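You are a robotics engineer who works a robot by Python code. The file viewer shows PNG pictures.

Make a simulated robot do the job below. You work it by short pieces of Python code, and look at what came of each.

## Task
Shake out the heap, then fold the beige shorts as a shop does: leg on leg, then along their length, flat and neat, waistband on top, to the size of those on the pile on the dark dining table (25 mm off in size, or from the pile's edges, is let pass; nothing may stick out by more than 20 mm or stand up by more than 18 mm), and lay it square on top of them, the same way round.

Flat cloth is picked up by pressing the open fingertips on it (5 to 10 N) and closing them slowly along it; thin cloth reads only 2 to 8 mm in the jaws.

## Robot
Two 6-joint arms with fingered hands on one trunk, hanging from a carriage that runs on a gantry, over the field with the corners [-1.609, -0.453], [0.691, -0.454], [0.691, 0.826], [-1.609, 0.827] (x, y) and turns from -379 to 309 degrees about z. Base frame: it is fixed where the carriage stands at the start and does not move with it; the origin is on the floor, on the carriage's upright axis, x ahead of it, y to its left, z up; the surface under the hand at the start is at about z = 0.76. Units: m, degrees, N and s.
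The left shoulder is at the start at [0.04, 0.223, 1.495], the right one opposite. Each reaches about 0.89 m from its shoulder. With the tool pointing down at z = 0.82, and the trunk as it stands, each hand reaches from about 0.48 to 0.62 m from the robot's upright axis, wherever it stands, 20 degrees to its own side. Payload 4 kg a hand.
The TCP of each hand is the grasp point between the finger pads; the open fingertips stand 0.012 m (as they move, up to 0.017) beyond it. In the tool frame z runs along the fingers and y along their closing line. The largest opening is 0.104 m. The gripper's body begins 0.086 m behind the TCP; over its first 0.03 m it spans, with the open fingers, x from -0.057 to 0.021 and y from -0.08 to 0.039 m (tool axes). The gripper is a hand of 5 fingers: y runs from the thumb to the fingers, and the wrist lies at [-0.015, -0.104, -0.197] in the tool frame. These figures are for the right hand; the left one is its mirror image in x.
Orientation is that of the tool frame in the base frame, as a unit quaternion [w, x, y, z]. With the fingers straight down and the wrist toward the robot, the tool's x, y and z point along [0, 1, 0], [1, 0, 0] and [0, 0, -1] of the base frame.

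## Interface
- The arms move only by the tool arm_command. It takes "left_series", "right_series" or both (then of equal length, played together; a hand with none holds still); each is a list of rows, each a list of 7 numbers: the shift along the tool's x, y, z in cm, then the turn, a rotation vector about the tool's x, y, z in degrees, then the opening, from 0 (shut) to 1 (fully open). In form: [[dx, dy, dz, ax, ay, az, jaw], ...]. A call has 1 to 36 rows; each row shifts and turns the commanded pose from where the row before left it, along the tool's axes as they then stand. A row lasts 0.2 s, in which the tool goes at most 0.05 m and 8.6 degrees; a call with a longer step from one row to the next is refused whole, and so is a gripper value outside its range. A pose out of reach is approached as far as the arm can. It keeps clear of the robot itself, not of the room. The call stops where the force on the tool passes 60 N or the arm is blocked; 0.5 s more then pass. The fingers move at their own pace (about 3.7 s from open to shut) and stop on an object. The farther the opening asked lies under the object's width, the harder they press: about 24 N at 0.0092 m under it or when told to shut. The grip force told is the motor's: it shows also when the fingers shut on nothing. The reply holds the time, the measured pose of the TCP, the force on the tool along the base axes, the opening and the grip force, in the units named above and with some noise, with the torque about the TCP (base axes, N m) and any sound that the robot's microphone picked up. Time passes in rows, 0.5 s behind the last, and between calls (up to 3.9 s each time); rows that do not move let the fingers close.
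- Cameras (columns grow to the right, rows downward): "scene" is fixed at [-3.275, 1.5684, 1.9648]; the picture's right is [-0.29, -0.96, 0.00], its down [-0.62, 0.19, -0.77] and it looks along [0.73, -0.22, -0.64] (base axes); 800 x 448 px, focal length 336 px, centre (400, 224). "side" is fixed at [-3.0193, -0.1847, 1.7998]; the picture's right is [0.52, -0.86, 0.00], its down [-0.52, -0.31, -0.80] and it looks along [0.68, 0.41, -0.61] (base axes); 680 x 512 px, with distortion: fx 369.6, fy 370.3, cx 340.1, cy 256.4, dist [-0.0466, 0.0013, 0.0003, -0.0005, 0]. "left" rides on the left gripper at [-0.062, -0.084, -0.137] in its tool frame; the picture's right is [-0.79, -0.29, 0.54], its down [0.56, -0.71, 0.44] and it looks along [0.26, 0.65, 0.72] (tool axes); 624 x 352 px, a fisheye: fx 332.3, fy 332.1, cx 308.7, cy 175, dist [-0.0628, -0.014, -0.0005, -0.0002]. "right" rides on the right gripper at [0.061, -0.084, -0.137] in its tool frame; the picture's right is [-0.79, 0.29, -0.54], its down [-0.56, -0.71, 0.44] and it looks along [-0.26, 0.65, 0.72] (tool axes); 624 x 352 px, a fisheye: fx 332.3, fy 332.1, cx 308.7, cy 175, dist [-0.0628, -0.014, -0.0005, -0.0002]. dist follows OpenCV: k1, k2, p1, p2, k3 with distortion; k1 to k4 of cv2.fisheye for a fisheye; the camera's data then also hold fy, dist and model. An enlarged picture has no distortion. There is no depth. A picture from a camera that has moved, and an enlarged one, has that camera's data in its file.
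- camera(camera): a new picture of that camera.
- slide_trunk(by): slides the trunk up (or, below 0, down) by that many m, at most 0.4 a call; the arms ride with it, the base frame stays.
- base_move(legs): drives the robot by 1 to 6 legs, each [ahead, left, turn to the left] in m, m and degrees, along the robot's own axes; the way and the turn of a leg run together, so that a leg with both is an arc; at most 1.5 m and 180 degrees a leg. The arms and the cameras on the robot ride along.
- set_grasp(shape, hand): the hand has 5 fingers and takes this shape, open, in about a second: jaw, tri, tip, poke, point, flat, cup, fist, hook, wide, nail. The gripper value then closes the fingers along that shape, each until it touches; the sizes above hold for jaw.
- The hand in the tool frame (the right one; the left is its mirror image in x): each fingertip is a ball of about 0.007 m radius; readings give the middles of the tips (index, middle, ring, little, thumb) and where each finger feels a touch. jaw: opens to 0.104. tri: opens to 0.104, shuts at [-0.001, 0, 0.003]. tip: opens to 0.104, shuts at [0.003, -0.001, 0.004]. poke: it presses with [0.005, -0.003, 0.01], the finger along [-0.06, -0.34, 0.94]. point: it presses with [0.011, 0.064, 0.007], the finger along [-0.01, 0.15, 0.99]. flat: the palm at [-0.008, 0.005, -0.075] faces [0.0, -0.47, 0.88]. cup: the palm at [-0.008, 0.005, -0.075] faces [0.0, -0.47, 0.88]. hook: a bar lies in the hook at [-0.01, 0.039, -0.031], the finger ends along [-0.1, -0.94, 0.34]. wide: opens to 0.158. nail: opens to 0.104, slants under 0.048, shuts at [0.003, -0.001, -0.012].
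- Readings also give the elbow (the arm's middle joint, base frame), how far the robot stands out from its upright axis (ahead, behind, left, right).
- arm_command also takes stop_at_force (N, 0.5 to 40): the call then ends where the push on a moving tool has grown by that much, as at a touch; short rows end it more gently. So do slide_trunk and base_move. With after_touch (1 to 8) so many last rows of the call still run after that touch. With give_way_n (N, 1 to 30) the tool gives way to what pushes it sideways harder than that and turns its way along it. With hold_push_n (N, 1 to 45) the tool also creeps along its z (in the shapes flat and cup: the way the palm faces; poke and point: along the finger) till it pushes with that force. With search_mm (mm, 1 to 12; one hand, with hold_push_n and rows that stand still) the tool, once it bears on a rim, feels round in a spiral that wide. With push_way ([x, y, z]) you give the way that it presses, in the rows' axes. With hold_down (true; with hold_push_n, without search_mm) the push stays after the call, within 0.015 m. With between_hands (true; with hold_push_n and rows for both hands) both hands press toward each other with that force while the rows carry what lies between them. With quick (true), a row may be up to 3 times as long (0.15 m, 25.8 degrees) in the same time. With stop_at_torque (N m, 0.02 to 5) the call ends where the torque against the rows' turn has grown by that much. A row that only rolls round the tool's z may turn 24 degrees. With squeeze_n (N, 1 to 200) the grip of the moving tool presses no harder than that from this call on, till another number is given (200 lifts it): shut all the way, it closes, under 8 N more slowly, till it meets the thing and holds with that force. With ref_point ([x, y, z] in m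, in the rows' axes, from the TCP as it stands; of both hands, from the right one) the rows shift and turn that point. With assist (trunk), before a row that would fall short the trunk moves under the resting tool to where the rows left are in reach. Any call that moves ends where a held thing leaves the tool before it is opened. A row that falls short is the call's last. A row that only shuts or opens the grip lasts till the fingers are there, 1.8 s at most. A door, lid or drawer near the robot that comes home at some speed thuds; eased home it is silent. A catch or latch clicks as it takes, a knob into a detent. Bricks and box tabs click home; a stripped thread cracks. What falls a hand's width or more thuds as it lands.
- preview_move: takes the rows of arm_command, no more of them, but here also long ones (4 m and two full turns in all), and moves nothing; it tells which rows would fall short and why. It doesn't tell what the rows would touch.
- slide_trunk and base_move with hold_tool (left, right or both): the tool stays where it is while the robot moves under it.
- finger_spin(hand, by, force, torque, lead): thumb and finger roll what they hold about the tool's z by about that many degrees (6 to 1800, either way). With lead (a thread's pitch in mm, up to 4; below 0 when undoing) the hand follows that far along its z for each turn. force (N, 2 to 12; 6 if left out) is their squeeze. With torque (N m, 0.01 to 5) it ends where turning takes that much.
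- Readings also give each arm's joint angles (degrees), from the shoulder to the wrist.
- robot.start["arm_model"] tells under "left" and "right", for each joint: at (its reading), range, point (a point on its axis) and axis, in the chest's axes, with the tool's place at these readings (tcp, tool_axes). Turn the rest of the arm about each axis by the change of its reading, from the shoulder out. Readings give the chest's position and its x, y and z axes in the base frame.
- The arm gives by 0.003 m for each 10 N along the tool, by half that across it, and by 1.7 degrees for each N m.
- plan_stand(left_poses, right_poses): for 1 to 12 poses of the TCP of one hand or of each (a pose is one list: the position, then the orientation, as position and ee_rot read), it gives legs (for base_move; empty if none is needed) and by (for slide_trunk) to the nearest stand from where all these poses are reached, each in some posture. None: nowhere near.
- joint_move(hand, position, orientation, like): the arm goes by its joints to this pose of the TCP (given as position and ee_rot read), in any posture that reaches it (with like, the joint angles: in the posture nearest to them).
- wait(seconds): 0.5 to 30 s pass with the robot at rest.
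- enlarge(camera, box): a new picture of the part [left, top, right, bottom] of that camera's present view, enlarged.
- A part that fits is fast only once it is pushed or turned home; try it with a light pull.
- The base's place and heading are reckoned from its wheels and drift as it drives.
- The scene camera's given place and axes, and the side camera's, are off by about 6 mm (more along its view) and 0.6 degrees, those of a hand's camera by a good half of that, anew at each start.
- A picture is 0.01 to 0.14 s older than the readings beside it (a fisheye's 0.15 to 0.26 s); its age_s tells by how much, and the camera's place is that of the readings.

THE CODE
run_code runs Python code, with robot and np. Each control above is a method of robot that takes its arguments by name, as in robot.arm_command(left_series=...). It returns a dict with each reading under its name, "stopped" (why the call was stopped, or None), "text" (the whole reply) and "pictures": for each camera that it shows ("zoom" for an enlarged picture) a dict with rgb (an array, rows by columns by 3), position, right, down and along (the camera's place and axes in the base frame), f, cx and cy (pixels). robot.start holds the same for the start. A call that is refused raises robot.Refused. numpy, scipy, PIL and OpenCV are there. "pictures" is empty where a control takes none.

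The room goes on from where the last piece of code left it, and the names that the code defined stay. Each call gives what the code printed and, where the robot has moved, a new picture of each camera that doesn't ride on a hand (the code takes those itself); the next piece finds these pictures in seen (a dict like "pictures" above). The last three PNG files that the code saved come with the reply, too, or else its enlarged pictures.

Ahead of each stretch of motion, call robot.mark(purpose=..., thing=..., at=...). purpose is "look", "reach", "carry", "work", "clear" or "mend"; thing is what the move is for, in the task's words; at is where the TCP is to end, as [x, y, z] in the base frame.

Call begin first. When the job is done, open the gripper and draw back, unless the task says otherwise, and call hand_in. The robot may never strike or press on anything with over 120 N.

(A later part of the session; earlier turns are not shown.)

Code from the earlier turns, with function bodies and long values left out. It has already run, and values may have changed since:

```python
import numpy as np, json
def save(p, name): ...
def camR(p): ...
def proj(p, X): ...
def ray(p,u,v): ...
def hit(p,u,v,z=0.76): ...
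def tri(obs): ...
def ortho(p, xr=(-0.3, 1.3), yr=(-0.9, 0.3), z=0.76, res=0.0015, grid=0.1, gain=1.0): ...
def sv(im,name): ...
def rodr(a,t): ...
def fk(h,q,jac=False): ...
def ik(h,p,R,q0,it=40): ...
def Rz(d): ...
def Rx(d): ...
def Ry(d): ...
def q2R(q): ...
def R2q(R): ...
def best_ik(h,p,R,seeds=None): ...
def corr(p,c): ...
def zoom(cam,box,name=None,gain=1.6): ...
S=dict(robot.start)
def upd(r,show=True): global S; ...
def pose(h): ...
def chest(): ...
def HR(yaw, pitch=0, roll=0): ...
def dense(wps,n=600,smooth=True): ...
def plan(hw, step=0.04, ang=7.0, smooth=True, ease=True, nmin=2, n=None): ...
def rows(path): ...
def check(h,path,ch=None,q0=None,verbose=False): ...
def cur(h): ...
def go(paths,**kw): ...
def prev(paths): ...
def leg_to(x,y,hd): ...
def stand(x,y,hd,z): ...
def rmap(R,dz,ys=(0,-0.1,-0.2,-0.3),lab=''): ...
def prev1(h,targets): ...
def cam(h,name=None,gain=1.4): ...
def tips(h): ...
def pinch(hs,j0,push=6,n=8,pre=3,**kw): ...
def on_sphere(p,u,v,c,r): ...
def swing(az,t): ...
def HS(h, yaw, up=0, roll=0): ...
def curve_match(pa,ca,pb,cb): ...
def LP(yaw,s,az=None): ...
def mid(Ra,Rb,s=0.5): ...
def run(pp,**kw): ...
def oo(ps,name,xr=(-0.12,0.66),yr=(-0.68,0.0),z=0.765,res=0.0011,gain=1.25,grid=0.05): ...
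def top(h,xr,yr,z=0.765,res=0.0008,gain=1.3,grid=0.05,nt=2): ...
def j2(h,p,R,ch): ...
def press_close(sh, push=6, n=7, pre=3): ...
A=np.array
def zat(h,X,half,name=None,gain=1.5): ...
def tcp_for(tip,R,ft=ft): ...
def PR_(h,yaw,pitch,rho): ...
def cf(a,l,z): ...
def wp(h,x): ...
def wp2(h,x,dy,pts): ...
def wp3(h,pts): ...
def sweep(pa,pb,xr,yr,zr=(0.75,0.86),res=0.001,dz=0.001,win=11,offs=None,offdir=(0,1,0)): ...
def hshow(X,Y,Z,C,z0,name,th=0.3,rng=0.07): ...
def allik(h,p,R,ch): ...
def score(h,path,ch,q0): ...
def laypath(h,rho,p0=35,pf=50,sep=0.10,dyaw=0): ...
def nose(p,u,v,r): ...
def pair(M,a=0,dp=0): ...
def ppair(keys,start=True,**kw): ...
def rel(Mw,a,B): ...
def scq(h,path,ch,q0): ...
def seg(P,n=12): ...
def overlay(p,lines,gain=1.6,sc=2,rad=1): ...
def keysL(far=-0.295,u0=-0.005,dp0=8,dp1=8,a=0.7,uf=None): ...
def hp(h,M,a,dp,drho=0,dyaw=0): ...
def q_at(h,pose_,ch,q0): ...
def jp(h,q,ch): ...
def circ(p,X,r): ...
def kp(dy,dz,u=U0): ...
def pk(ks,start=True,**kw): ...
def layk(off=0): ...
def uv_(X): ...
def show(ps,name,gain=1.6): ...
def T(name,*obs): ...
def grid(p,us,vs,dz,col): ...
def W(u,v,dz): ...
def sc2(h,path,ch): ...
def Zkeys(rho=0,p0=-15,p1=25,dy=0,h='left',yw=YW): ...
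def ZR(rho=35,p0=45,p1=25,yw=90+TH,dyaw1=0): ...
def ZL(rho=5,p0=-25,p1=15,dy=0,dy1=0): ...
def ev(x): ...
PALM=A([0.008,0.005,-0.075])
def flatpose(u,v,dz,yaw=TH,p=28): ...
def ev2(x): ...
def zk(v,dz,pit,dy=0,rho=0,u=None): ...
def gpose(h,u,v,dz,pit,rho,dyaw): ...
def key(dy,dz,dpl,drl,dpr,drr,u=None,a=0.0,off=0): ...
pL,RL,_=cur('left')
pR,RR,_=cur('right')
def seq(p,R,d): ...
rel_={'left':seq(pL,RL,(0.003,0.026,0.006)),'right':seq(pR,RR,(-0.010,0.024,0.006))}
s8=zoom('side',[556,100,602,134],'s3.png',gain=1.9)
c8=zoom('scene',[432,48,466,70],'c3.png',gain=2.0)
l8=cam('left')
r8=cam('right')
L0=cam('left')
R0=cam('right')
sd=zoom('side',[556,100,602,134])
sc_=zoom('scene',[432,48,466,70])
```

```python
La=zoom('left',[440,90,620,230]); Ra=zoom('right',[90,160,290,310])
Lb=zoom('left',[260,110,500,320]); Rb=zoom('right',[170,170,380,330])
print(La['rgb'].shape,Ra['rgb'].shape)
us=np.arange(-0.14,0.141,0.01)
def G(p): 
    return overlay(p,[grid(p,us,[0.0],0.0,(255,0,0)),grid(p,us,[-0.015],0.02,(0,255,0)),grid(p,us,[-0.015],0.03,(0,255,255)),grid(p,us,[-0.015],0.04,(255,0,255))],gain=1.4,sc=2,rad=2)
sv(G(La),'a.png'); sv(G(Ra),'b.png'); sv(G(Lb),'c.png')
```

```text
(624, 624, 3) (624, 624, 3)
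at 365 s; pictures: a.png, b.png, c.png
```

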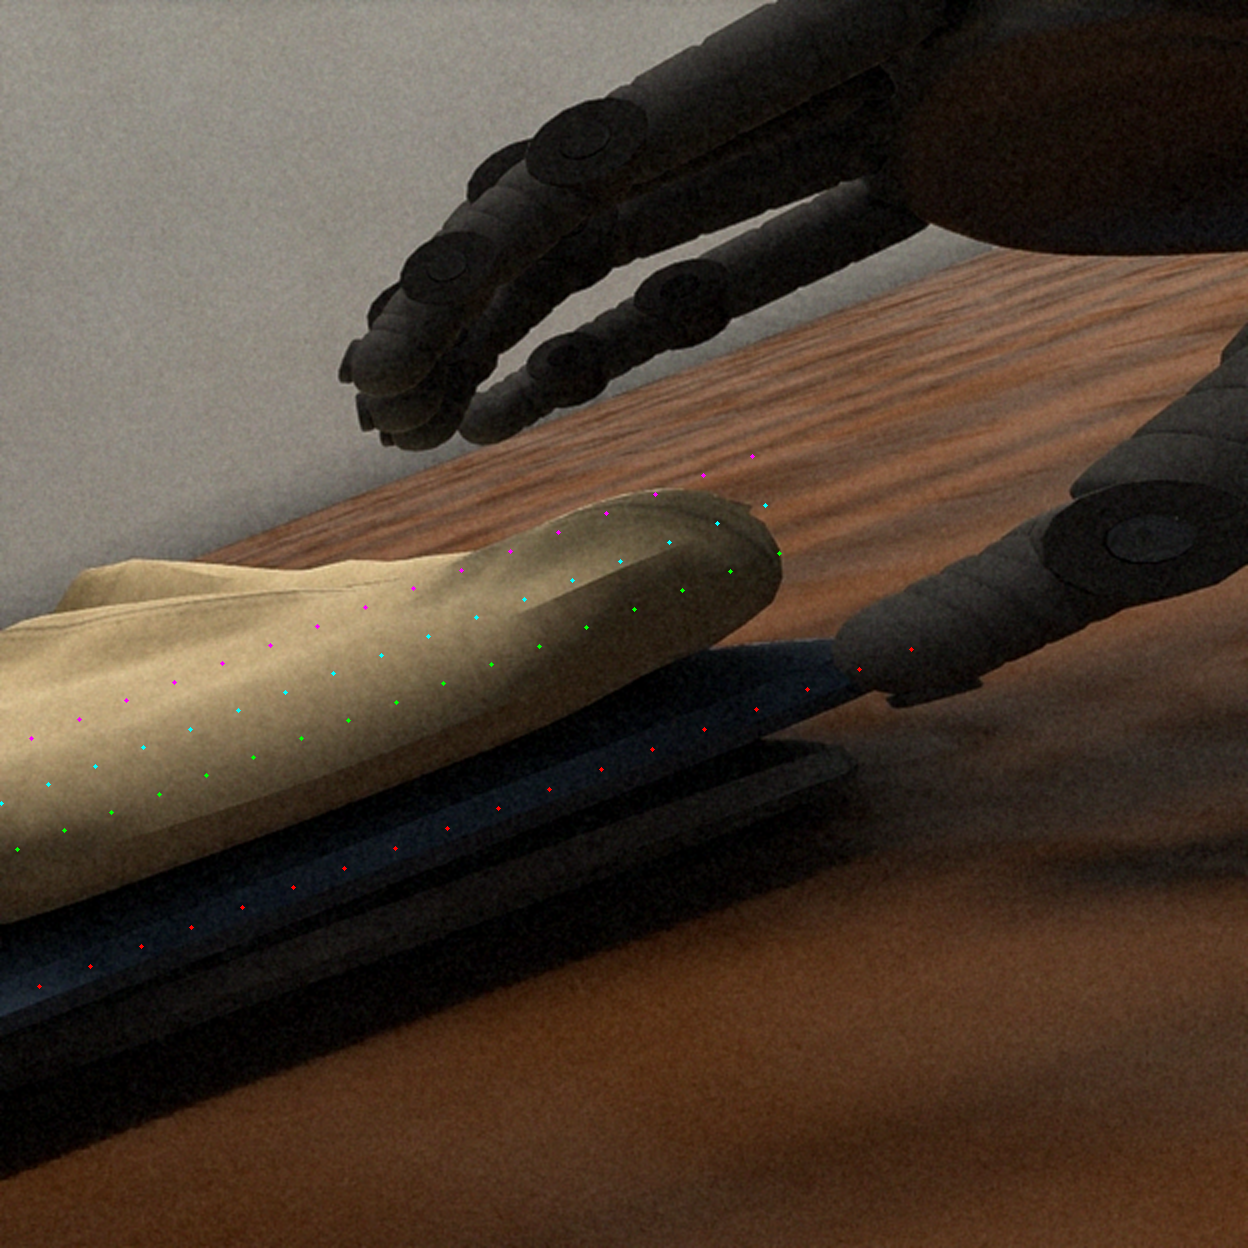

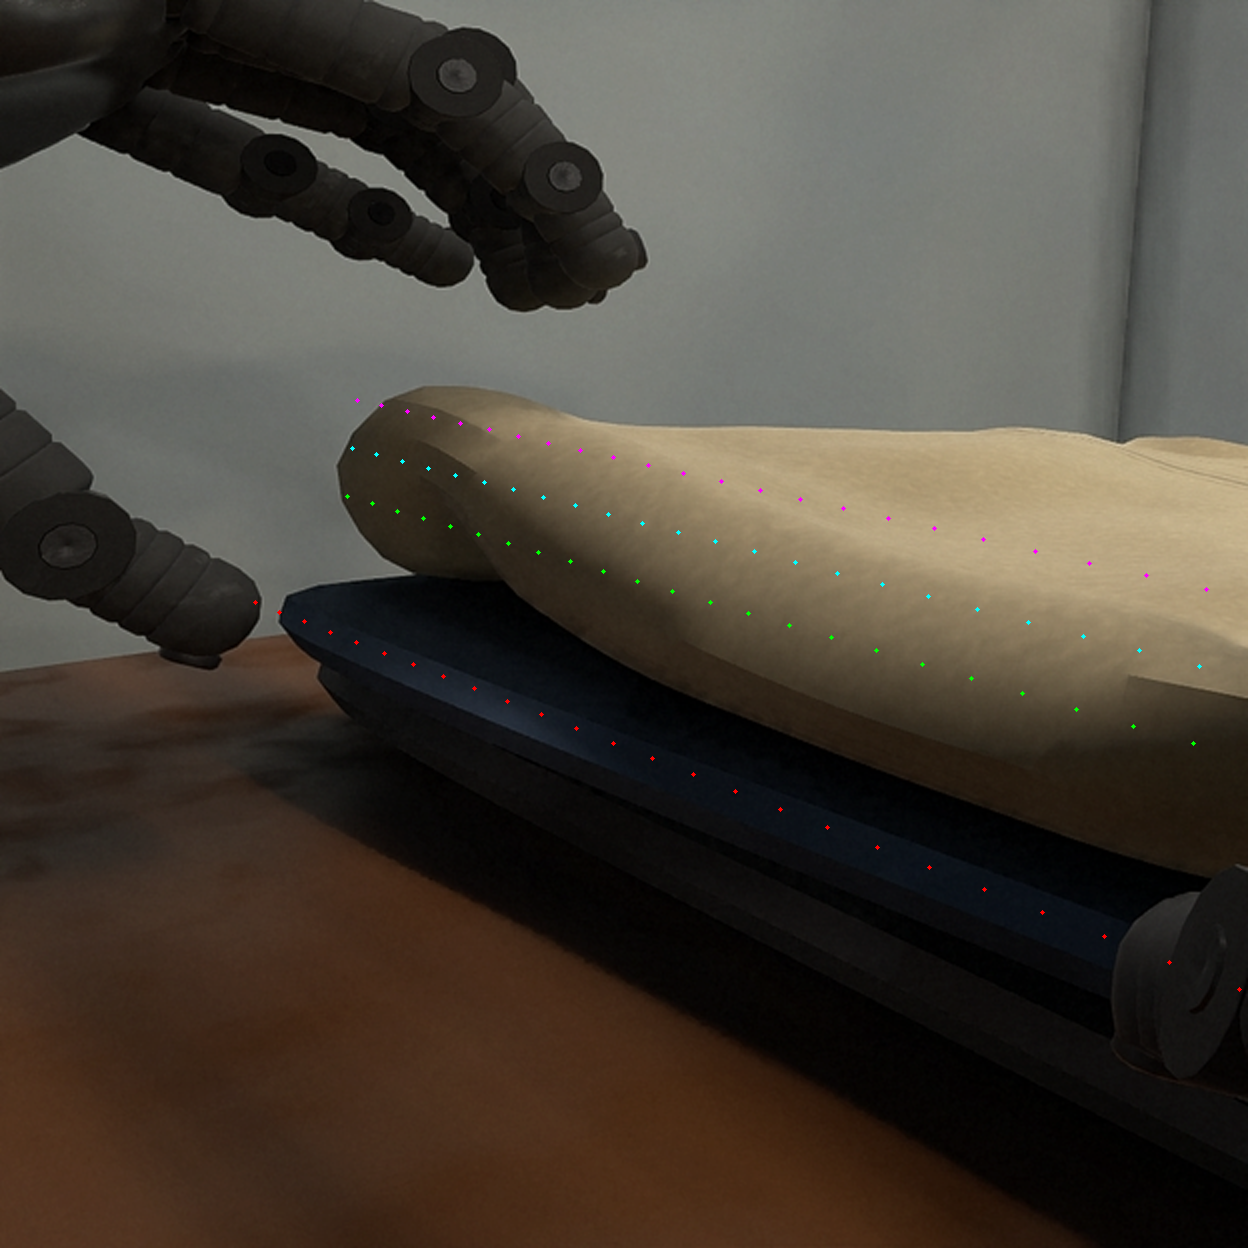

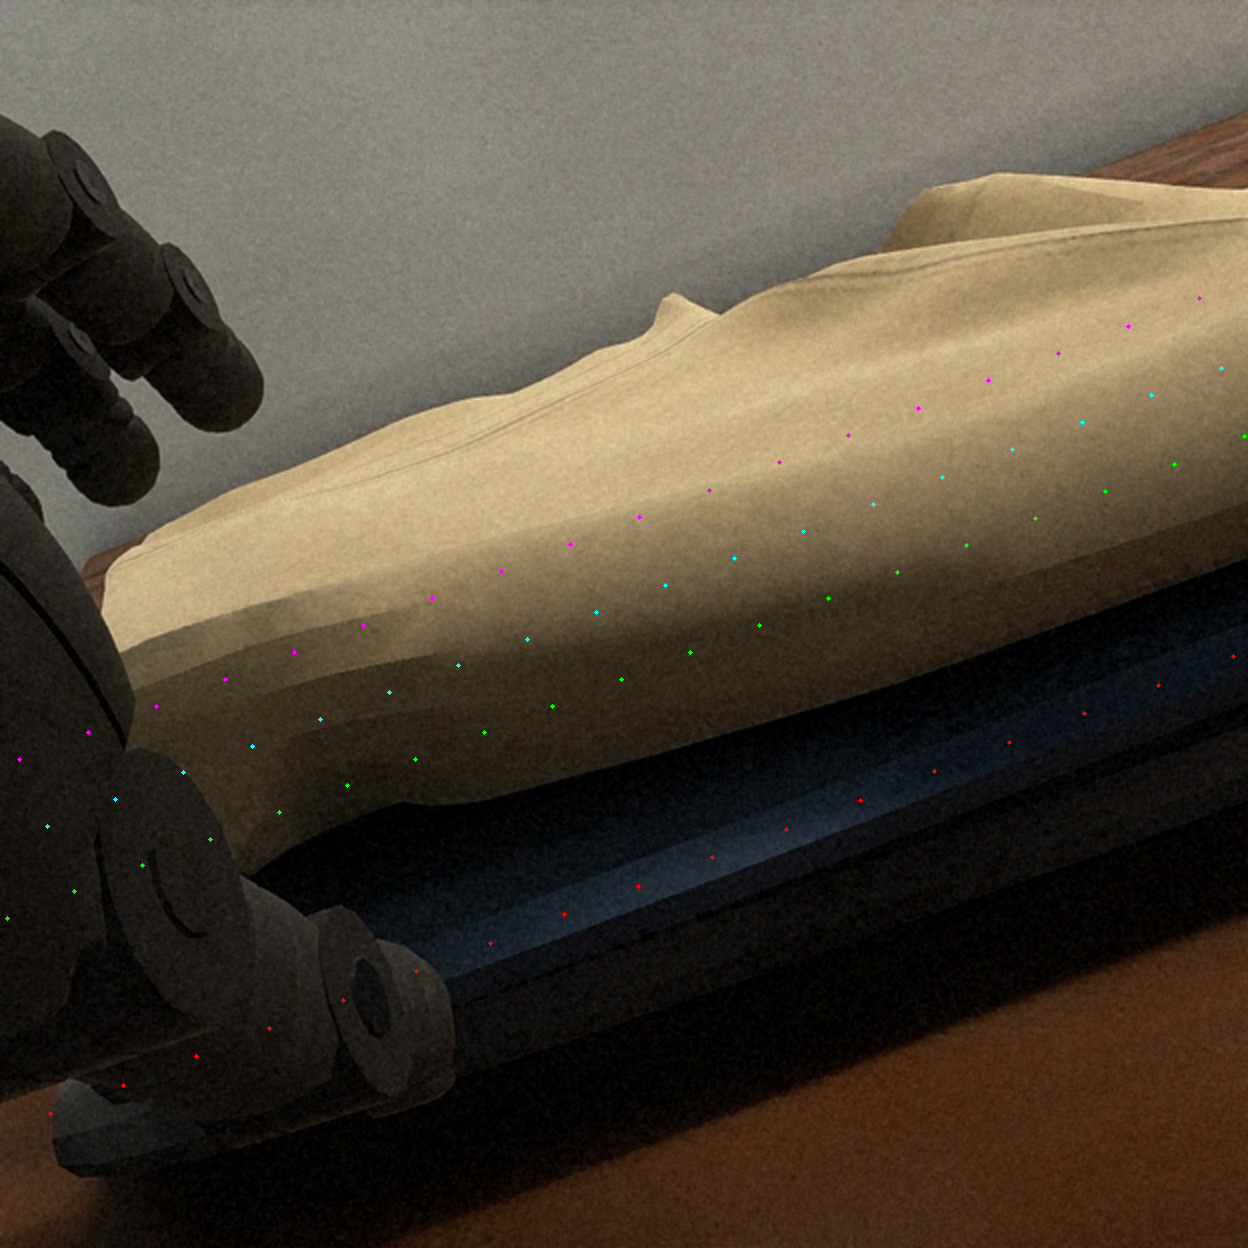

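```python
print(PALM, S['robot x, y, heading'], chest()[0])
def fp_(h,u,v,dz,yaw,p=28,roll=0):
    R=HR(yaw,p,roll); pl=A([-0.008 if h=='right' else 0.008,0.005,-0.075]); return (W(u,v,dz)-R@pl,R,1.0)
ch=chest()
for z in (1.3656,1.42,1.48):
  ch=stand(0.685,0.164,-55.4,z)
  print('z',z)
  for h,u,v,yaws in (('right',-0.10,-0.01,(-87,-70,-55)),('right',-0.11,-0.13,(-87,-70,-55)),('left',0.10,-0.01,(-87,-70,-100))):
    for yw in yaws:
        p,R,_=fp_(h,u,v,0.025,yw)
        print(h,u,v,yw,allik(h,p,R,ch))
```

```text
[ 0.008  0.005 -0.075] [0.6847, 0.164, -55.4] [0.6822 0.1664 1.3656]
z 1.3656
right -0.1 -0.01 -87 []
right -0.1 -0.01 -70 [[-6, -20, 53, -137, -29, 128]]
right -0.1 -0.01 -55 [[-8, -14, 63, -160, -11, 146], [-10, -17, 79, 128, 5, -144]]
right -0.11 -0.13 -87 [[16, -15, 28, -118, -45, 128], [12, -19, 56, 86, 40, -89]]
right -0.11 -0.13 -70 [[9, -11, 41, -129, -25, 128], [6, -14, 66, 102, 21, -109]]
right -0.11 -0.13 -55 [[7, -5, 52, -160, -7, 156], [6, -6, 64, 149, 5, -154]]
left 0.1 -0.01 -87 [[10, -3, 65, 63, -30, -77], [13, -2, 39, -73, 28, 54]]
left 0.1 -0.01 -70 [[7, -10, 65, 39, -12, -53], [9, -9, 46, -46, 11, 32]]
left 0.1 -0.01 -100 [[15, 0, 58, 71, -42, -88], [18, 1, 30, -80, 41, 54]]
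z 1.42
right -0.1 -0.01 -87 []
right -0.1 -0.01 -70 [[5, -16, 30, -146, -39, 144]]
right -0.1 -0.01 -55 []
right -0.11 -0.13 -87 []
right -0.11 -0.13 -70 [[20, -16, 33, 59, 29, -61]]
right -0.11 -0.13 -55 [[16, -14, 38, 36, 15, -46]]
left 0.1 -0.01 -87 [[22, 0, 35, 98, -29, -113]]
left 0.1 -0.01 -70 [[16, -2, 44, 107, -12, -116], [21, -9, 19, -16, 23, 2]]
left 0.1 -0.01 -100 []
z 1.48
right -0.1 -0.01 -87 []
right -0.1 -0.01 -70 []
right -0.1 -0.01 -55 []
right -0.11 -0.13 -87 []
right -0.11 -0.13 -70 []
right -0.11 -0.13 -55 []
left 0.1 -0.01 -87 []
left 0.1 -0.01 -70 []
left 0.1 -0.01 -100 []
at 365 s; pictures: none, as the robot has not moved
```

```python
for z in (1.3656,1.40):
  ch=stand(0.685,0.164,-55.4,z)
  print('z',z)
  for h,u,v,yaws in (('left',0.10,-0.02,(-87,-100)),('left',0.0,-0.02,(-87,-100,-115,-130)),('left',-0.10,-0.02,(-87,-100,-115,-130,-145)),('left',-0.10,-0.17,(-87,-100,-115,-130))):
    for yw in yaws:
        p,R,_=fp_(h,u,v,0.025,yw)
        print(h,u,v,yw,allik(h,p,R,ch))
```

```text
z 1.3656
left 0.1 -0.02 -87 [[12, -4, 62, 63, -29, -78], [15, -3, 36, -71, 28, 52]]
left 0.1 -0.02 -100 [[17, 0, 56, 72, -42, -89], [21, 0, 27, -78, 41, 53]]
left 0.0 -0.02 -87 [[3, -15, 70, 50, -26, -75], [5, -12, 47, -77, 22, 51]]
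left 0.0 -0.02 -100 [[7, -11, 68, 58, -39, -84], [9, -7, 42, -88, 34, 58]]
left 0.0 -0.02 -115 [[13, -7, 61, 63, -53, -92], [16, -4, 33, -94, 48, 57]]
left 0.0 -0.02 -130 [[22, -5, 47, 66, -65, -102], [27, -2, 15, -98, 60, 48]]
left -0.1 -0.02 -87 [[-2, -22, 50, -73, 18, 37]]
left -0.1 -0.02 -100 [[-1, -22, 71, 49, -35, -86], [1, -17, 48, -92, 29, 54]]
left -0.1 -0.02 -115 [[4, -18, 67, 53, -49, -92], [7, -12, 43, -101, 43, 59]]
left -0.1 -0.02 -130 [[12, -15, 59, 55, -62, -98], [14, -10, 34, -106, 55, 56]]
left -0.1 -0.02 -145 [[22, -14, 45, 56, -72, -107], [26, -8, 15, -110, 64, 47]]
left -0.1 -0.17 -87 []
left -0.1 -0.17 -100 []
left -0.1 -0.17 -115 []
left -0.1 -0.17 -130 []
z 1.4
left 0.1 -0.02 -87 [[18, -2, 47, 82, -27, -97], [24, -4, 15, -52, 32, 30]]
left 0.1 -0.02 -100 [[26, 1, 33, 88, -41, -109]]
left 0.0 -0.02 -87 [[7, -12, 59, 66, -23, -89], [10, -12, 33, -58, 24, 31]]
left 0.0 -0.02 -100 [[11, -9, 55, 70, -36, -96], [15, -8, 26, -73, 35, 40]]
left 0.0 -0.02 -115 [[19, -6, 44, 73, -49, -104], [26, -5, 7, -79, 48, 36]]
left 0.0 -0.02 -130 []
left -0.1 -0.02 -87 [[1, -21, 62, 63, -19, -95], [4, -22, 38, -52, 20, 16]]
left -0.1 -0.02 -100 [[4, -18, 60, 61, -31, -96], [7, -17, 34, -75, 29, 36]]
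left -0.1 -0.02 -115 [[9, -15, 55, 62, -45, -101], [13, -12, 27, -89, 41, 43]]
left -0.1 -0.02 -130 [[18, -13, 43, 63, -56, -108], [25, -10, 7, -93, 51, 36]]
left -0.1 -0.02 -145 []
left -0.1 -0.17 -87 []
left -0.1 -0.17 -100 []
left -0.1 -0.17 -115 []
left -0.1 -0.17 -130 []
at 365 s; pictures: none, as the robot has not moved
```

```python
ch=chest()
TIPS={h:A(S[h+'_fingertips']) for h in ('left','right')}
def fpress(h,u,v,dz,yaw,pitch,rho,j=0.8):
    R=PR_(h,yaw,pitch,rho); return (W(u,v,dz)-R@TIPS[h][1],R,j)
for h,u in (('left',0.112),('right',-0.108)):
    for yw in (-87,-75,-60):
        for pt,rh in ((12,0),(12,12),(18,5)):
            e=fpress(h,u,-0.022,0.022,yw,pt,rh); e0=fpress(h,u,-0.022,0.06,yw,pt,rh)
            pp=plan({h:[cur(h),e0,e]})
            s,Q=scq(h,pp[h],ch,S[h+'_joint angles'])
            print(h,yw,pt,rh,round(s,1),None if Q is None else Q[-1].round(0),[round(float(uv_(e[0]+e[1]@t)[2]),3) for t in TIPS[h]])
```

```text
left -87 12 0 3.9 [  2.  -5.   0.  90.  25. -52. -42.] [0.022, 0.022, 0.025, 0.04, 0.004]
left -87 12 12 10.7 [  6.   1.   0.  86.  40. -58. -40.] [0.026, 0.022, 0.021, 0.031, 0.006]
left -87 18 5 8.8 [  2.  -1.   0.  88.  40. -49. -47.] [0.023, 0.022, 0.023, 0.035, -0.005]
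left -75 12 0 -2.9 [ -1. -12.   0.  90.  10. -44. -29.] [0.022, 0.022, 0.025, 0.04, 0.004]
left -75 12 12 4.6 [  2.  -5.   0.  90.  27. -50. -28.] [0.026, 0.022, 0.021, 0.031, 0.006]
left -75 18 5 1.6 [ -2.  -7.   0.  90.  25. -40. -34.] [0.023, 0.022, 0.023, 0.035, -0.005]
left -60 12 0 -10.9 [ -2. -19.   0.  86. -14. -35.  -6.] [0.022, 0.022, 0.025, 0.04, 0.004]
left -60 12 12 -4.1 [ -2. -13.   0.  90.   8. -41. -11.] [0.026, 0.022, 0.021, 0.031, 0.006]
left -60 18 5 -7.7 [ -4. -16.   0.  87.  -1. -29. -12.] [0.023, 0.022, 0.023, 0.035, -0.005]
right -87 12 0 -99 None [0.022, 0.022, 0.025, 0.037, 0.003]
right -87 12 12 -99 None [0.026, 0.022, 0.02, 0.028, 0.004]
right -87 18 5 -99 None [0.023, 0.022, 0.023, 0.033, -0.006]
right -75 12 0 -99 None [0.022, 0.022, 0.025, 0.037, 0.003]
right -75 12 12 -99 None [0.026, 0.022, 0.02, 0.028, 0.004]
right -75 18 5 -99 None [0.023, 0.022, 0.023, 0.033, -0.006]
right -60 12 0 -99 None [0.022, 0.022, 0.025, 0.037, 0.003]
right -60 12 12 -99 None [0.026, 0.022, 0.02, 0.028, 0.004]
right -60 18 5 -99 None [0.023, 0.022, 0.023, 0.033, -0.006]
at 365 s; pictures: none, as the robot has not moved
```

```python
e0=fpress('left',0.105,-0.027,0.056,-87.2,14,9); e=fpress('left',0.105,-0.027,0.016,-87.2,14,9)
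pp=plan({'left':[cur('left'),e0]})
print(scq('left',pp['left'],ch,S['left_joint angles'])[0],len(pp['left']))
for p,R,_ in pp['left']: print([uv_(p+R@TIPS['left'][i]) for i in (1,4)])
robot.mark(purpose='work',thing='beige shorts: press the fold corner flat',at=[float(x) for x in e[0]])
r=run(pp)
pp=plan({'left':[cur('left'),e]},step=0.005,ease=False)
r=run(pp,stop_at_force=14)
print([uv_(t) for t in tips('left')])
Ra2=zoom('right',[90,160,290,310]); sv(G(Ra2),'a.png')
```

```text
8.398868649265406 8
[array([ 0.106, -0.037,  0.075]), array([0.095, 0.036, 0.01 ])]
[array([ 0.106, -0.037,  0.074]), array([0.095, 0.038, 0.012])]
[array([ 0.105, -0.036,  0.072]), array([0.096, 0.044, 0.015])]
[array([ 0.105, -0.034,  0.068]), array([0.096, 0.051, 0.02 ])]
[array([ 0.105, -0.033,  0.064]), array([0.096, 0.057, 0.025])]
[array([ 0.105, -0.03 ,  0.06 ]), array([0.096, 0.063, 0.03 ])]
[array([ 0.105, -0.028,  0.057]), array([0.096, 0.067, 0.034])]
[array([ 0.105, -0.027,  0.056]), array([0.095, 0.069, 0.036])]
t 367.2 stopped None base [0.6847, 0.164, -55.4] chest [0.6822, 0.1663, 1.3656]
  left [1.0918, -0.1688, 0.8352] F [0.5, -0.3, 0.4] w 0.0835 g 0.0 q [3.5, -1.7, 0.0, 93.8, 34.8, -59.3, -37.8] el [0.909, 0.212, 1.024]
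  right [0.8918, -0.2007, 0.834] F [-0.4, -0.7, 0.9] w 0.0835 g 0.1 q [-17.6, -5.9, 0.0, 81.1, 147.4, -33.7, -127.4] el [0.508, 0.088, 1.03]
t 369.5 stopped None base [0.6847, 0.164, -55.4] chest [0.6825, 0.1662, 1.3657]
  left [1.0923, -0.1708, 0.8005] F [-0.5, 1.4, 11.8] w 0.0838 g 0.0 q [4.2, -1.1, 0.0, 86.7, 39.3, -53.4, -43.9] el [0.915, 0.211, 1.025]
  right [0.8924, -0.2008, 0.834] F [-0.4, -0.8, 0.8] w 0.0835 g 0.1 q [-17.5, -5.9, 0.0, 81.0, 147.5, -33.8, -127.5] el [0.508, 0.088, 1.03]
[array([ 0.086, -0.029,  0.026]), array([ 0.106, -0.031,  0.024]), array([ 0.126, -0.03 ,  0.025]), array([ 0.151, -0.024,  0.034]), array([0.096, 0.066, 0.001])]
at 370 s; pictures: scene, side, a.png
```

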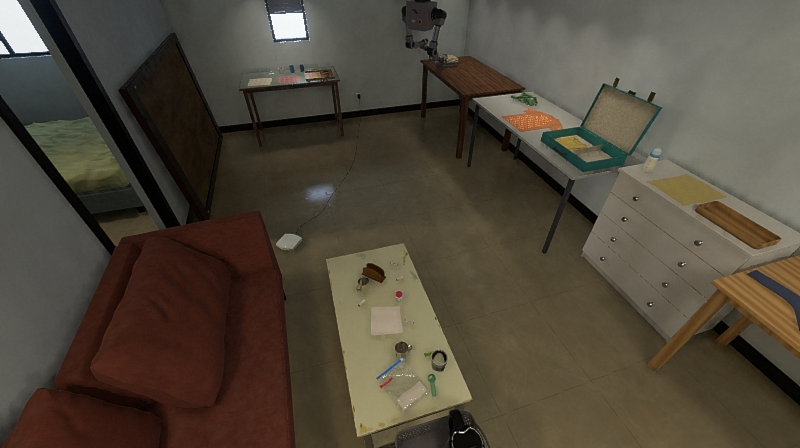

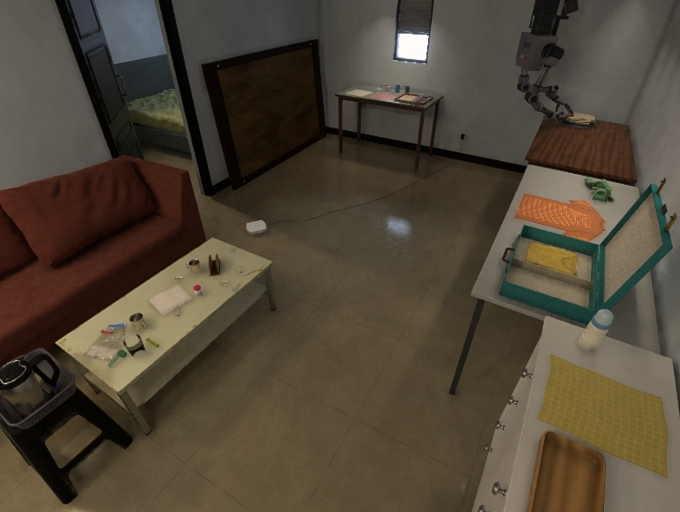

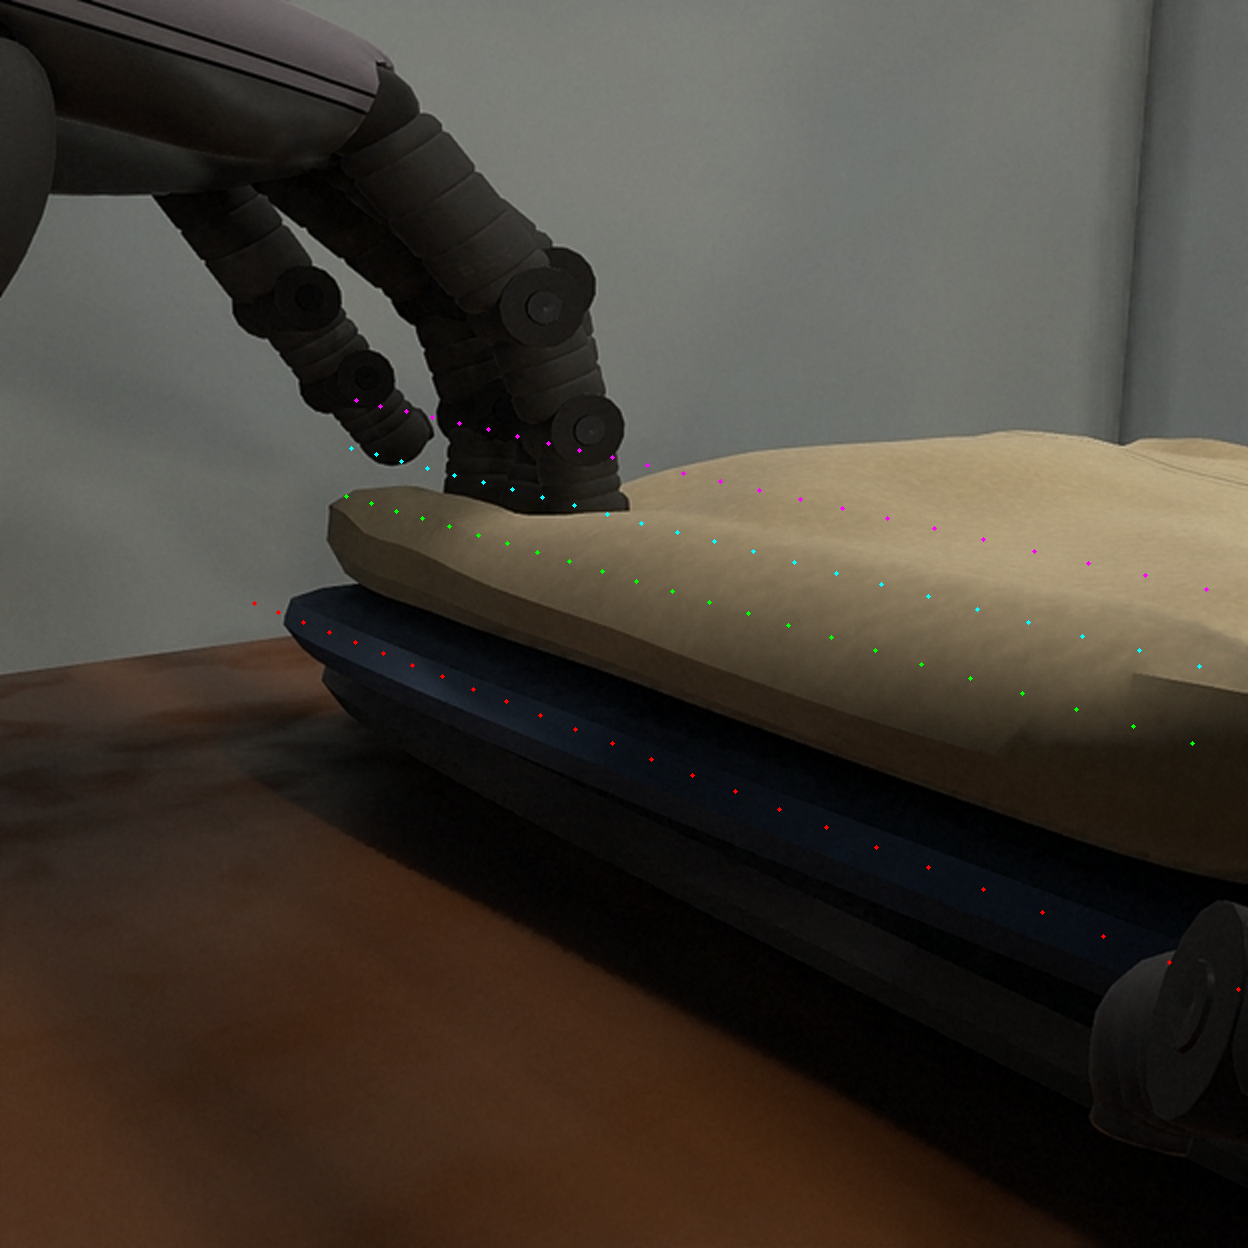

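```python
p,R,j=cur('left')
e1=(p+A([0,0,0.065]),R,0.8)
robot.mark(purpose='clear',thing='beige shorts',at=[float(x) for x in e1[0]])
pp=plan({'left':[cur('left'),e1]},step=0.018)
r=run(pp)
Ra2=zoom('right',[90,160,290,310]); sv(G(Ra2),'a.png')
L1=cam('left'); sv(overlay(L1,[],gain=1.4),'b.png')
```

```text
t 371.1 stopped None base [0.6847, 0.164, -55.4] chest [0.6822, 0.1663, 1.3656]
  left [1.0911, -0.1702, 0.86] F [0.2, -0.2, 0.2] w 0.0837 g 0.0 q [3.7, -2.0, 0.0, 98.0, 33.6, -63.1, -35.6] el [0.908, 0.21, 1.024]
  right [0.8919, -0.2006, 0.8341] F [-0.5, -0.7, 1.0] w 0.0835 g 0.1 q [-17.6, -5.9, 0.0, 81.1, 147.4, -33.7, -127.4] el [0.508, 0.088, 1.03]
at 371 s; pictures: scene, side, a.png, b.png
```

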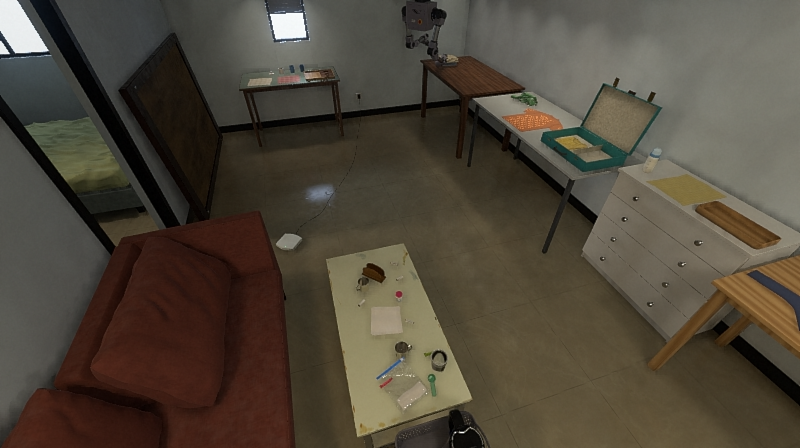

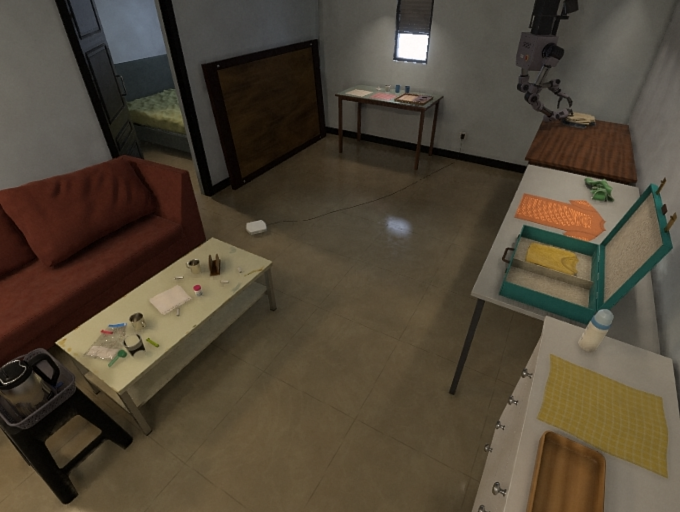

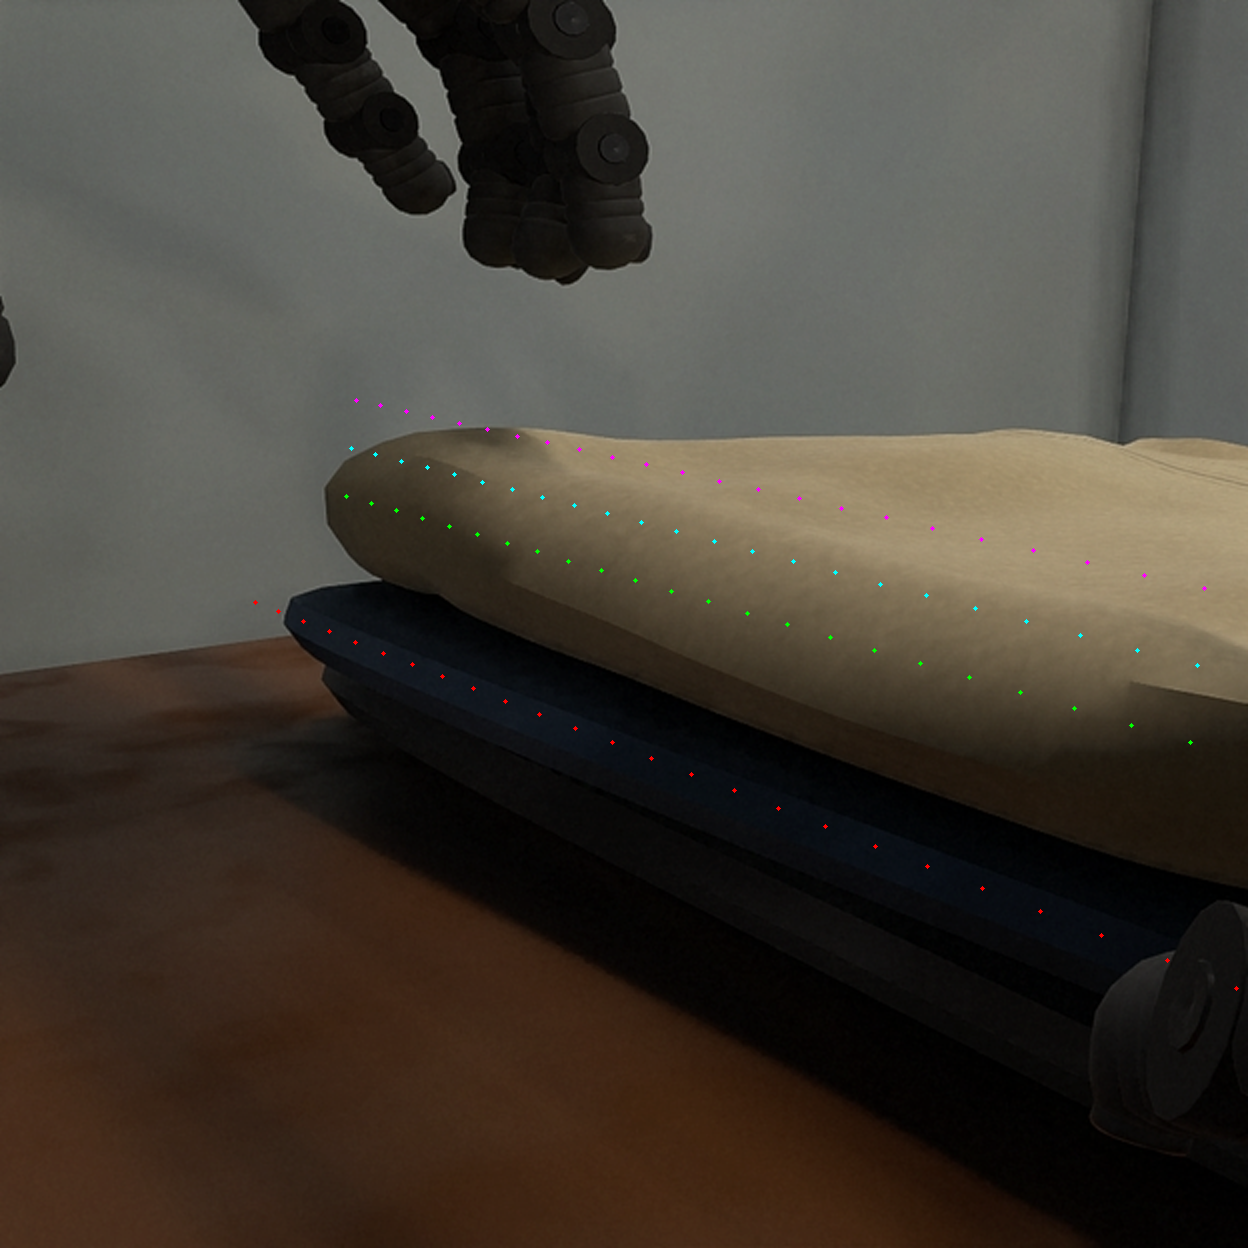

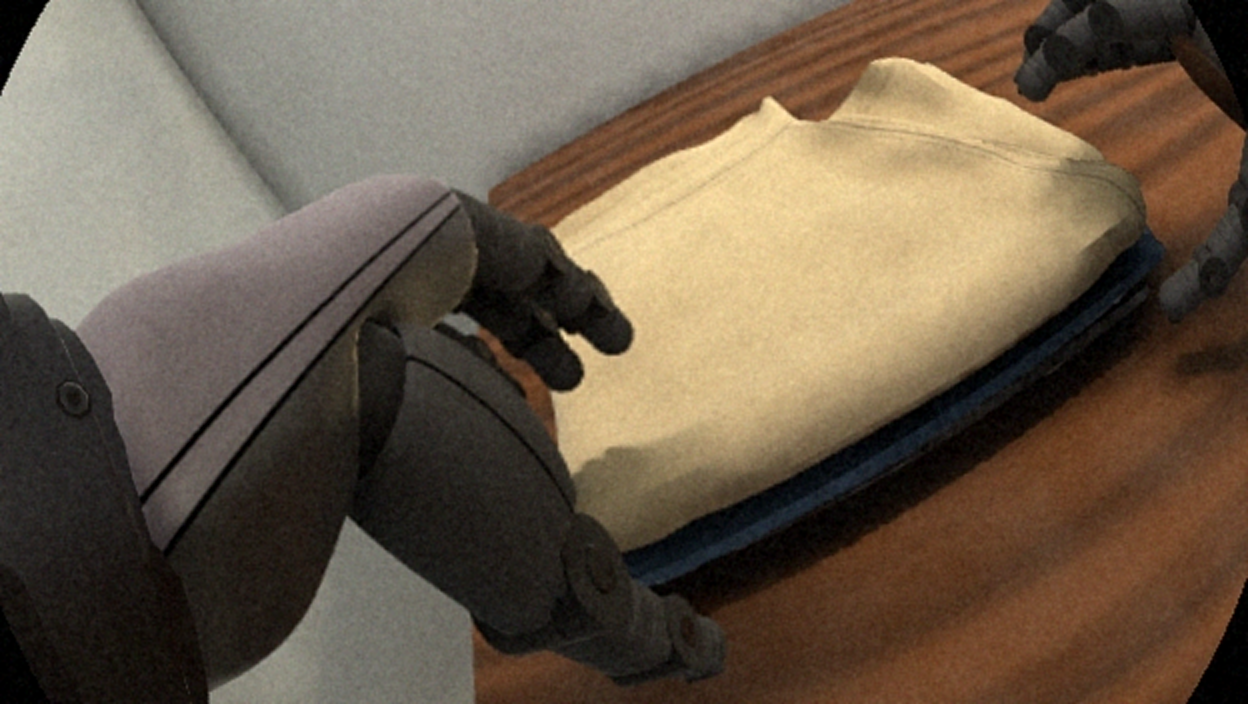

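```python
L1a=zoom('left',[370,10,520,110]); L1b=zoom('left',[480,40,600,160])
sd=zoom('side',[572,108,600,130]); sc_=zoom('scene',[440,50,464,66])
show([L1a,L1b],'a.png',1.3)
sv(np.clip(sd['rgb']*1.7,0,255).astype(np.uint8),'b.png'); sv(np.clip(sc_['rgb']*1.7,0,255).astype(np.uint8),'c.png')
```

```text
at 371 s; pictures: a.png, b.png, c.png
```

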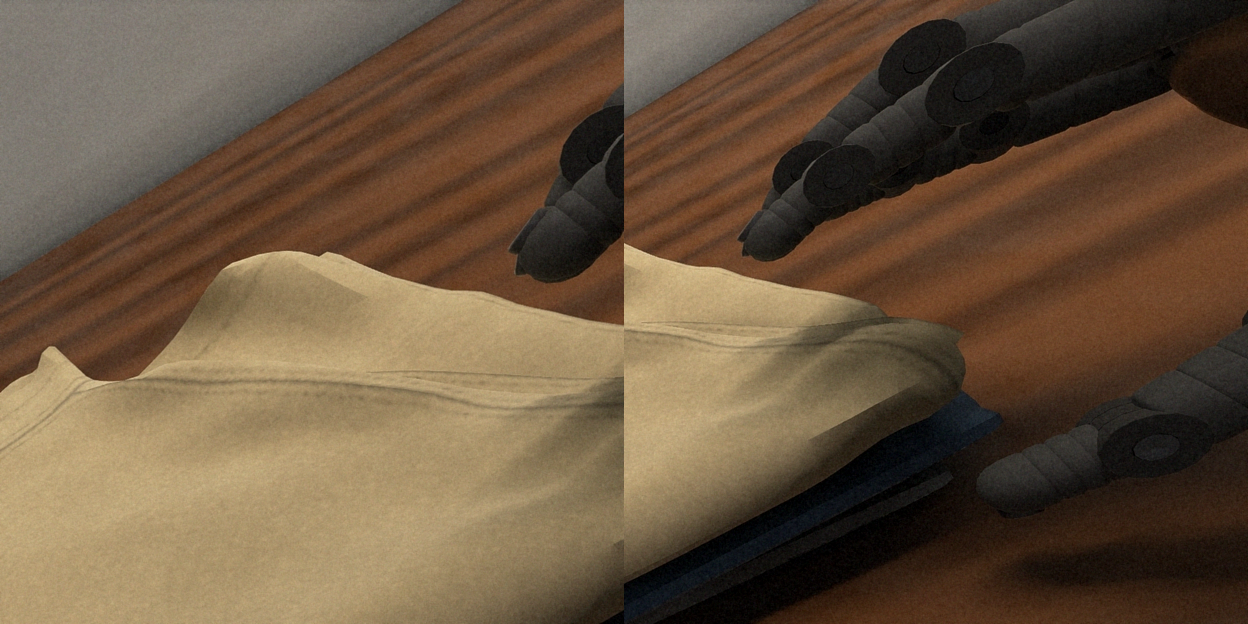

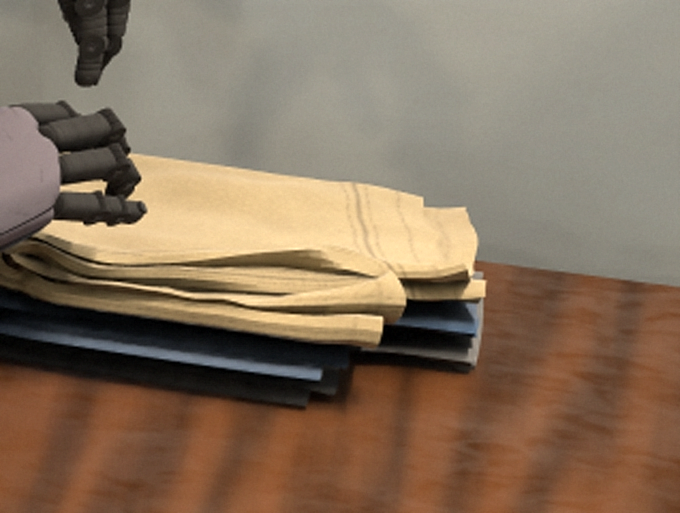

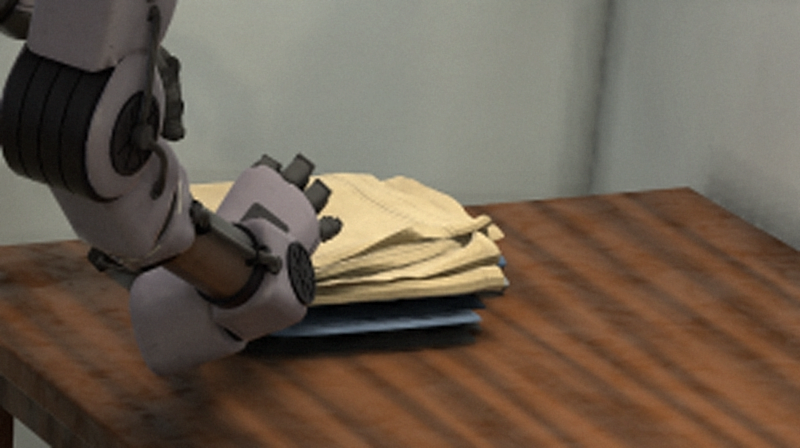

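```python
T('hem shoulder',(Lb,930/2,187/2),(L1a,224,268))
T('hem top',(Lb,1000/2,174/2),(L1a,288,251))
T('hem shoulder+side',(Lb,930/2,187/2),(L1a,224,268),(sd,397,277))
T('hem top+side',(Lb,1000/2,174/2),(L1a,288,251),(sd,378,279))
T('waist tip',(Lb,671/2,293/2),(L1a,51,346))
T('fold corner',(La,752/2,506/2),(L1b,962-624,334))
T('fold top',(La,670/2,489/2),(L1b,905-624,318))
res=[]
q0=S['left_joint angles']
for x in (0.42,0.47,0.52,0.57):
  for y in (0.05,0.10,0.15):
    for hd in (-55,-65,-75):
        ch=stand(x,y,hd,1.3656)
        yw=-87.2+(hd+55.4)*0.3
        a0=fpress('left',-0.105,-0.027,0.07,yw,14,9); a=fpress('left',-0.105,-0.027,0.016,yw,14,9)
        b0=fpress('left',-0.115,-0.195,0.075,yw,10,9); b=fpress('left',-0.115,-0.195,0.016,yw,10,9)
        s,Q=scq('left',[a0,a,a0,b0,b],ch,q0)
        if s>0: res.append((round(s,1),x,y,hd,Q[1].round(0).tolist(),Q[-1].round(0).tolist()))
for r_ in sorted(res,reverse=True)[:20]: print(r_)
```

```text
hem shoulder [-0.113 -0.212  0.041] [0.0005 0.0005]
hem top [-0.13  -0.203  0.038] [0.0023 0.0023]
hem shoulder+side [-0.112 -0.21   0.04 ] [0.001  0.0017 0.0026]
hem top+side [-0.128 -0.199  0.039] [0.0023 0.0023 0.0002]
waist tip [-0.051 -0.253  0.034] [0.0007 0.0007]
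fold corner [-0.137 -0.015  0.031] [0.0003 0.0003]
fold top [-0.131 -0.025  0.037] [0.0021 0.0021]
(np.float64(22.7), 0.47, 0.1, -75, [-22.0, 28.0, 0.0, 103.0, 57.0, -33.0, -29.0], [8.0, 13.0, 0.0, 80.0, 42.0, -49.0, -29.0])
(np.float64(21.4), 0.47, 0.15, -75, [-14.0, 23.0, 0.0, 98.0, 53.0, -39.0, -29.0], [17.0, 10.0, 0.0, 69.0, 41.0, -48.0, -32.0])
(np.float64(21.2), 0.42, 0.1, -75, [-20.0, 35.0, 0.0, 97.0, 70.0, -32.0, -35.0], [12.0, 18.0, 0.0, 73.0, 50.0, -48.0, -34.0])
(np.float64(20.0), 0.42, 0.05, -65, [-15.0, 28.0, 0.0, 98.0, 65.0, -41.0, -39.0], [13.0, 10.0, 0.0, 76.0, 44.0, -53.0, -37.0])
(np.float64(19.3), 0.42, 0.15, -75, [-11.0, 30.0, 0.0, 92.0, 64.0, -38.0, -35.0], [22.0, 15.0, 0.0, 61.0, 49.0, -47.0, -39.0])
(np.float64(19.2), 0.52, 0.05, -75, [-33.0, 24.0, 0.0, 111.0, 51.0, -30.0, -27.0], [-3.0, 9.0, 0.0, 94.0, 36.0, -49.0, -25.0])
(np.float64(19.1), 0.42, 0.1, -65, [-7.0, 22.0, 0.0, 93.0, 59.0, -45.0, -39.0], [22.0, 6.0, 0.0, 64.0, 42.0, -51.0, -40.0])
(np.float64(16.3), 0.52, 0.1, -75, [-24.0, 20.0, 0.0, 107.0, 47.0, -36.0, -27.0], [5.0, 6.0, 0.0, 85.0, 34.0, -50.0, -27.0])
(np.float64(15.3), 0.47, 0.05, -75, [-31.0, 33.0, 0.0, 107.0, 62.0, -26.0, -30.0], [-1.0, 16.0, 0.0, 89.0, 44.0, -48.0, -27.0])
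(np.float64(14.5), 0.52, 0.15, -75, [-16.0, 15.0, 0.0, 102.0, 44.0, -41.0, -27.0], [14.0, 4.0, 0.0, 74.0, 33.0, -48.0, -28.0])
(np.float64(14.1), 0.47, 0.05, -65, [-19.0, 21.0, 0.0, 104.0, 55.0, -42.0, -36.0], [8.0, 4.0, 0.0, 82.0, 36.0, -53.0, -34.0])
(np.float64(12.3), 0.42, 0.15, -65, [1.0, 17.0, 0.0, 87.0, 54.0, -48.0, -39.0], [33.0, 4.0, 0.0, 47.0, 42.0, -46.0, -45.0])
(np.float64(11.9), 0.47, 0.1, -65, [-11.0, 16.0, 0.0, 99.0, 50.0, -46.0, -36.0], [17.0, 1.0, 0.0, 71.0, 34.0, -51.0, -36.0])
(np.float64(11.8), 0.47, 0.15, -65, [-4.0, 11.0, 0.0, 93.0, 46.0, -49.0, -36.0], [26.0, -1.0, 0.0, 57.0, 34.0, -47.0, -38.0])
(np.float64(11.4), 0.57, 0.05, -75, [-34.0, 14.0, 0.0, 114.0, 43.0, -34.0, -29.0], [-5.0, 1.0, 0.0, 97.0, 28.0, -50.0, -25.0])
(np.float64(10.2), 0.42, 0.05, -55, [-5.0, 15.0, 0.0, 94.0, 55.0, -52.0, -44.0], [21.0, -1.0, 0.0, 66.0, 36.0, -54.0, -43.0])
(np.float64(10.0), 0.42, 0.05, -75, [-29.0, 41.0, 0.0, 101.0, 78.0, -24.0, -38.0], [3.0, 22.0, 0.0, 83.0, 53.0, -47.0, -31.0])
(np.float64(9.6), 0.42, 0.1, -55, [2.0, 10.0, 0.0, 87.0, 50.0, -54.0, -44.0], [31.0, -4.0, 0.0, 50.0, 36.0, -48.0, -45.0])
(np.float64(9.0), 0.57, 0.1, -75, [-26.0, 10.0, 0.0, 111.0, 39.0, -39.0, -28.0], [3.0, -1.0, 0.0, 88.0, 26.0, -50.0, -26.0])
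(np.float64(7.2), 0.57, 0.15, -75, [-18.0, 7.0, 0.0, 105.0, 36.0, -43.0, -28.0], [11.0, -2.0, 0.0, 78.0, 25.0, -48.0, -26.0])
at 371 s; pictures: none, as the robot has not moved
```

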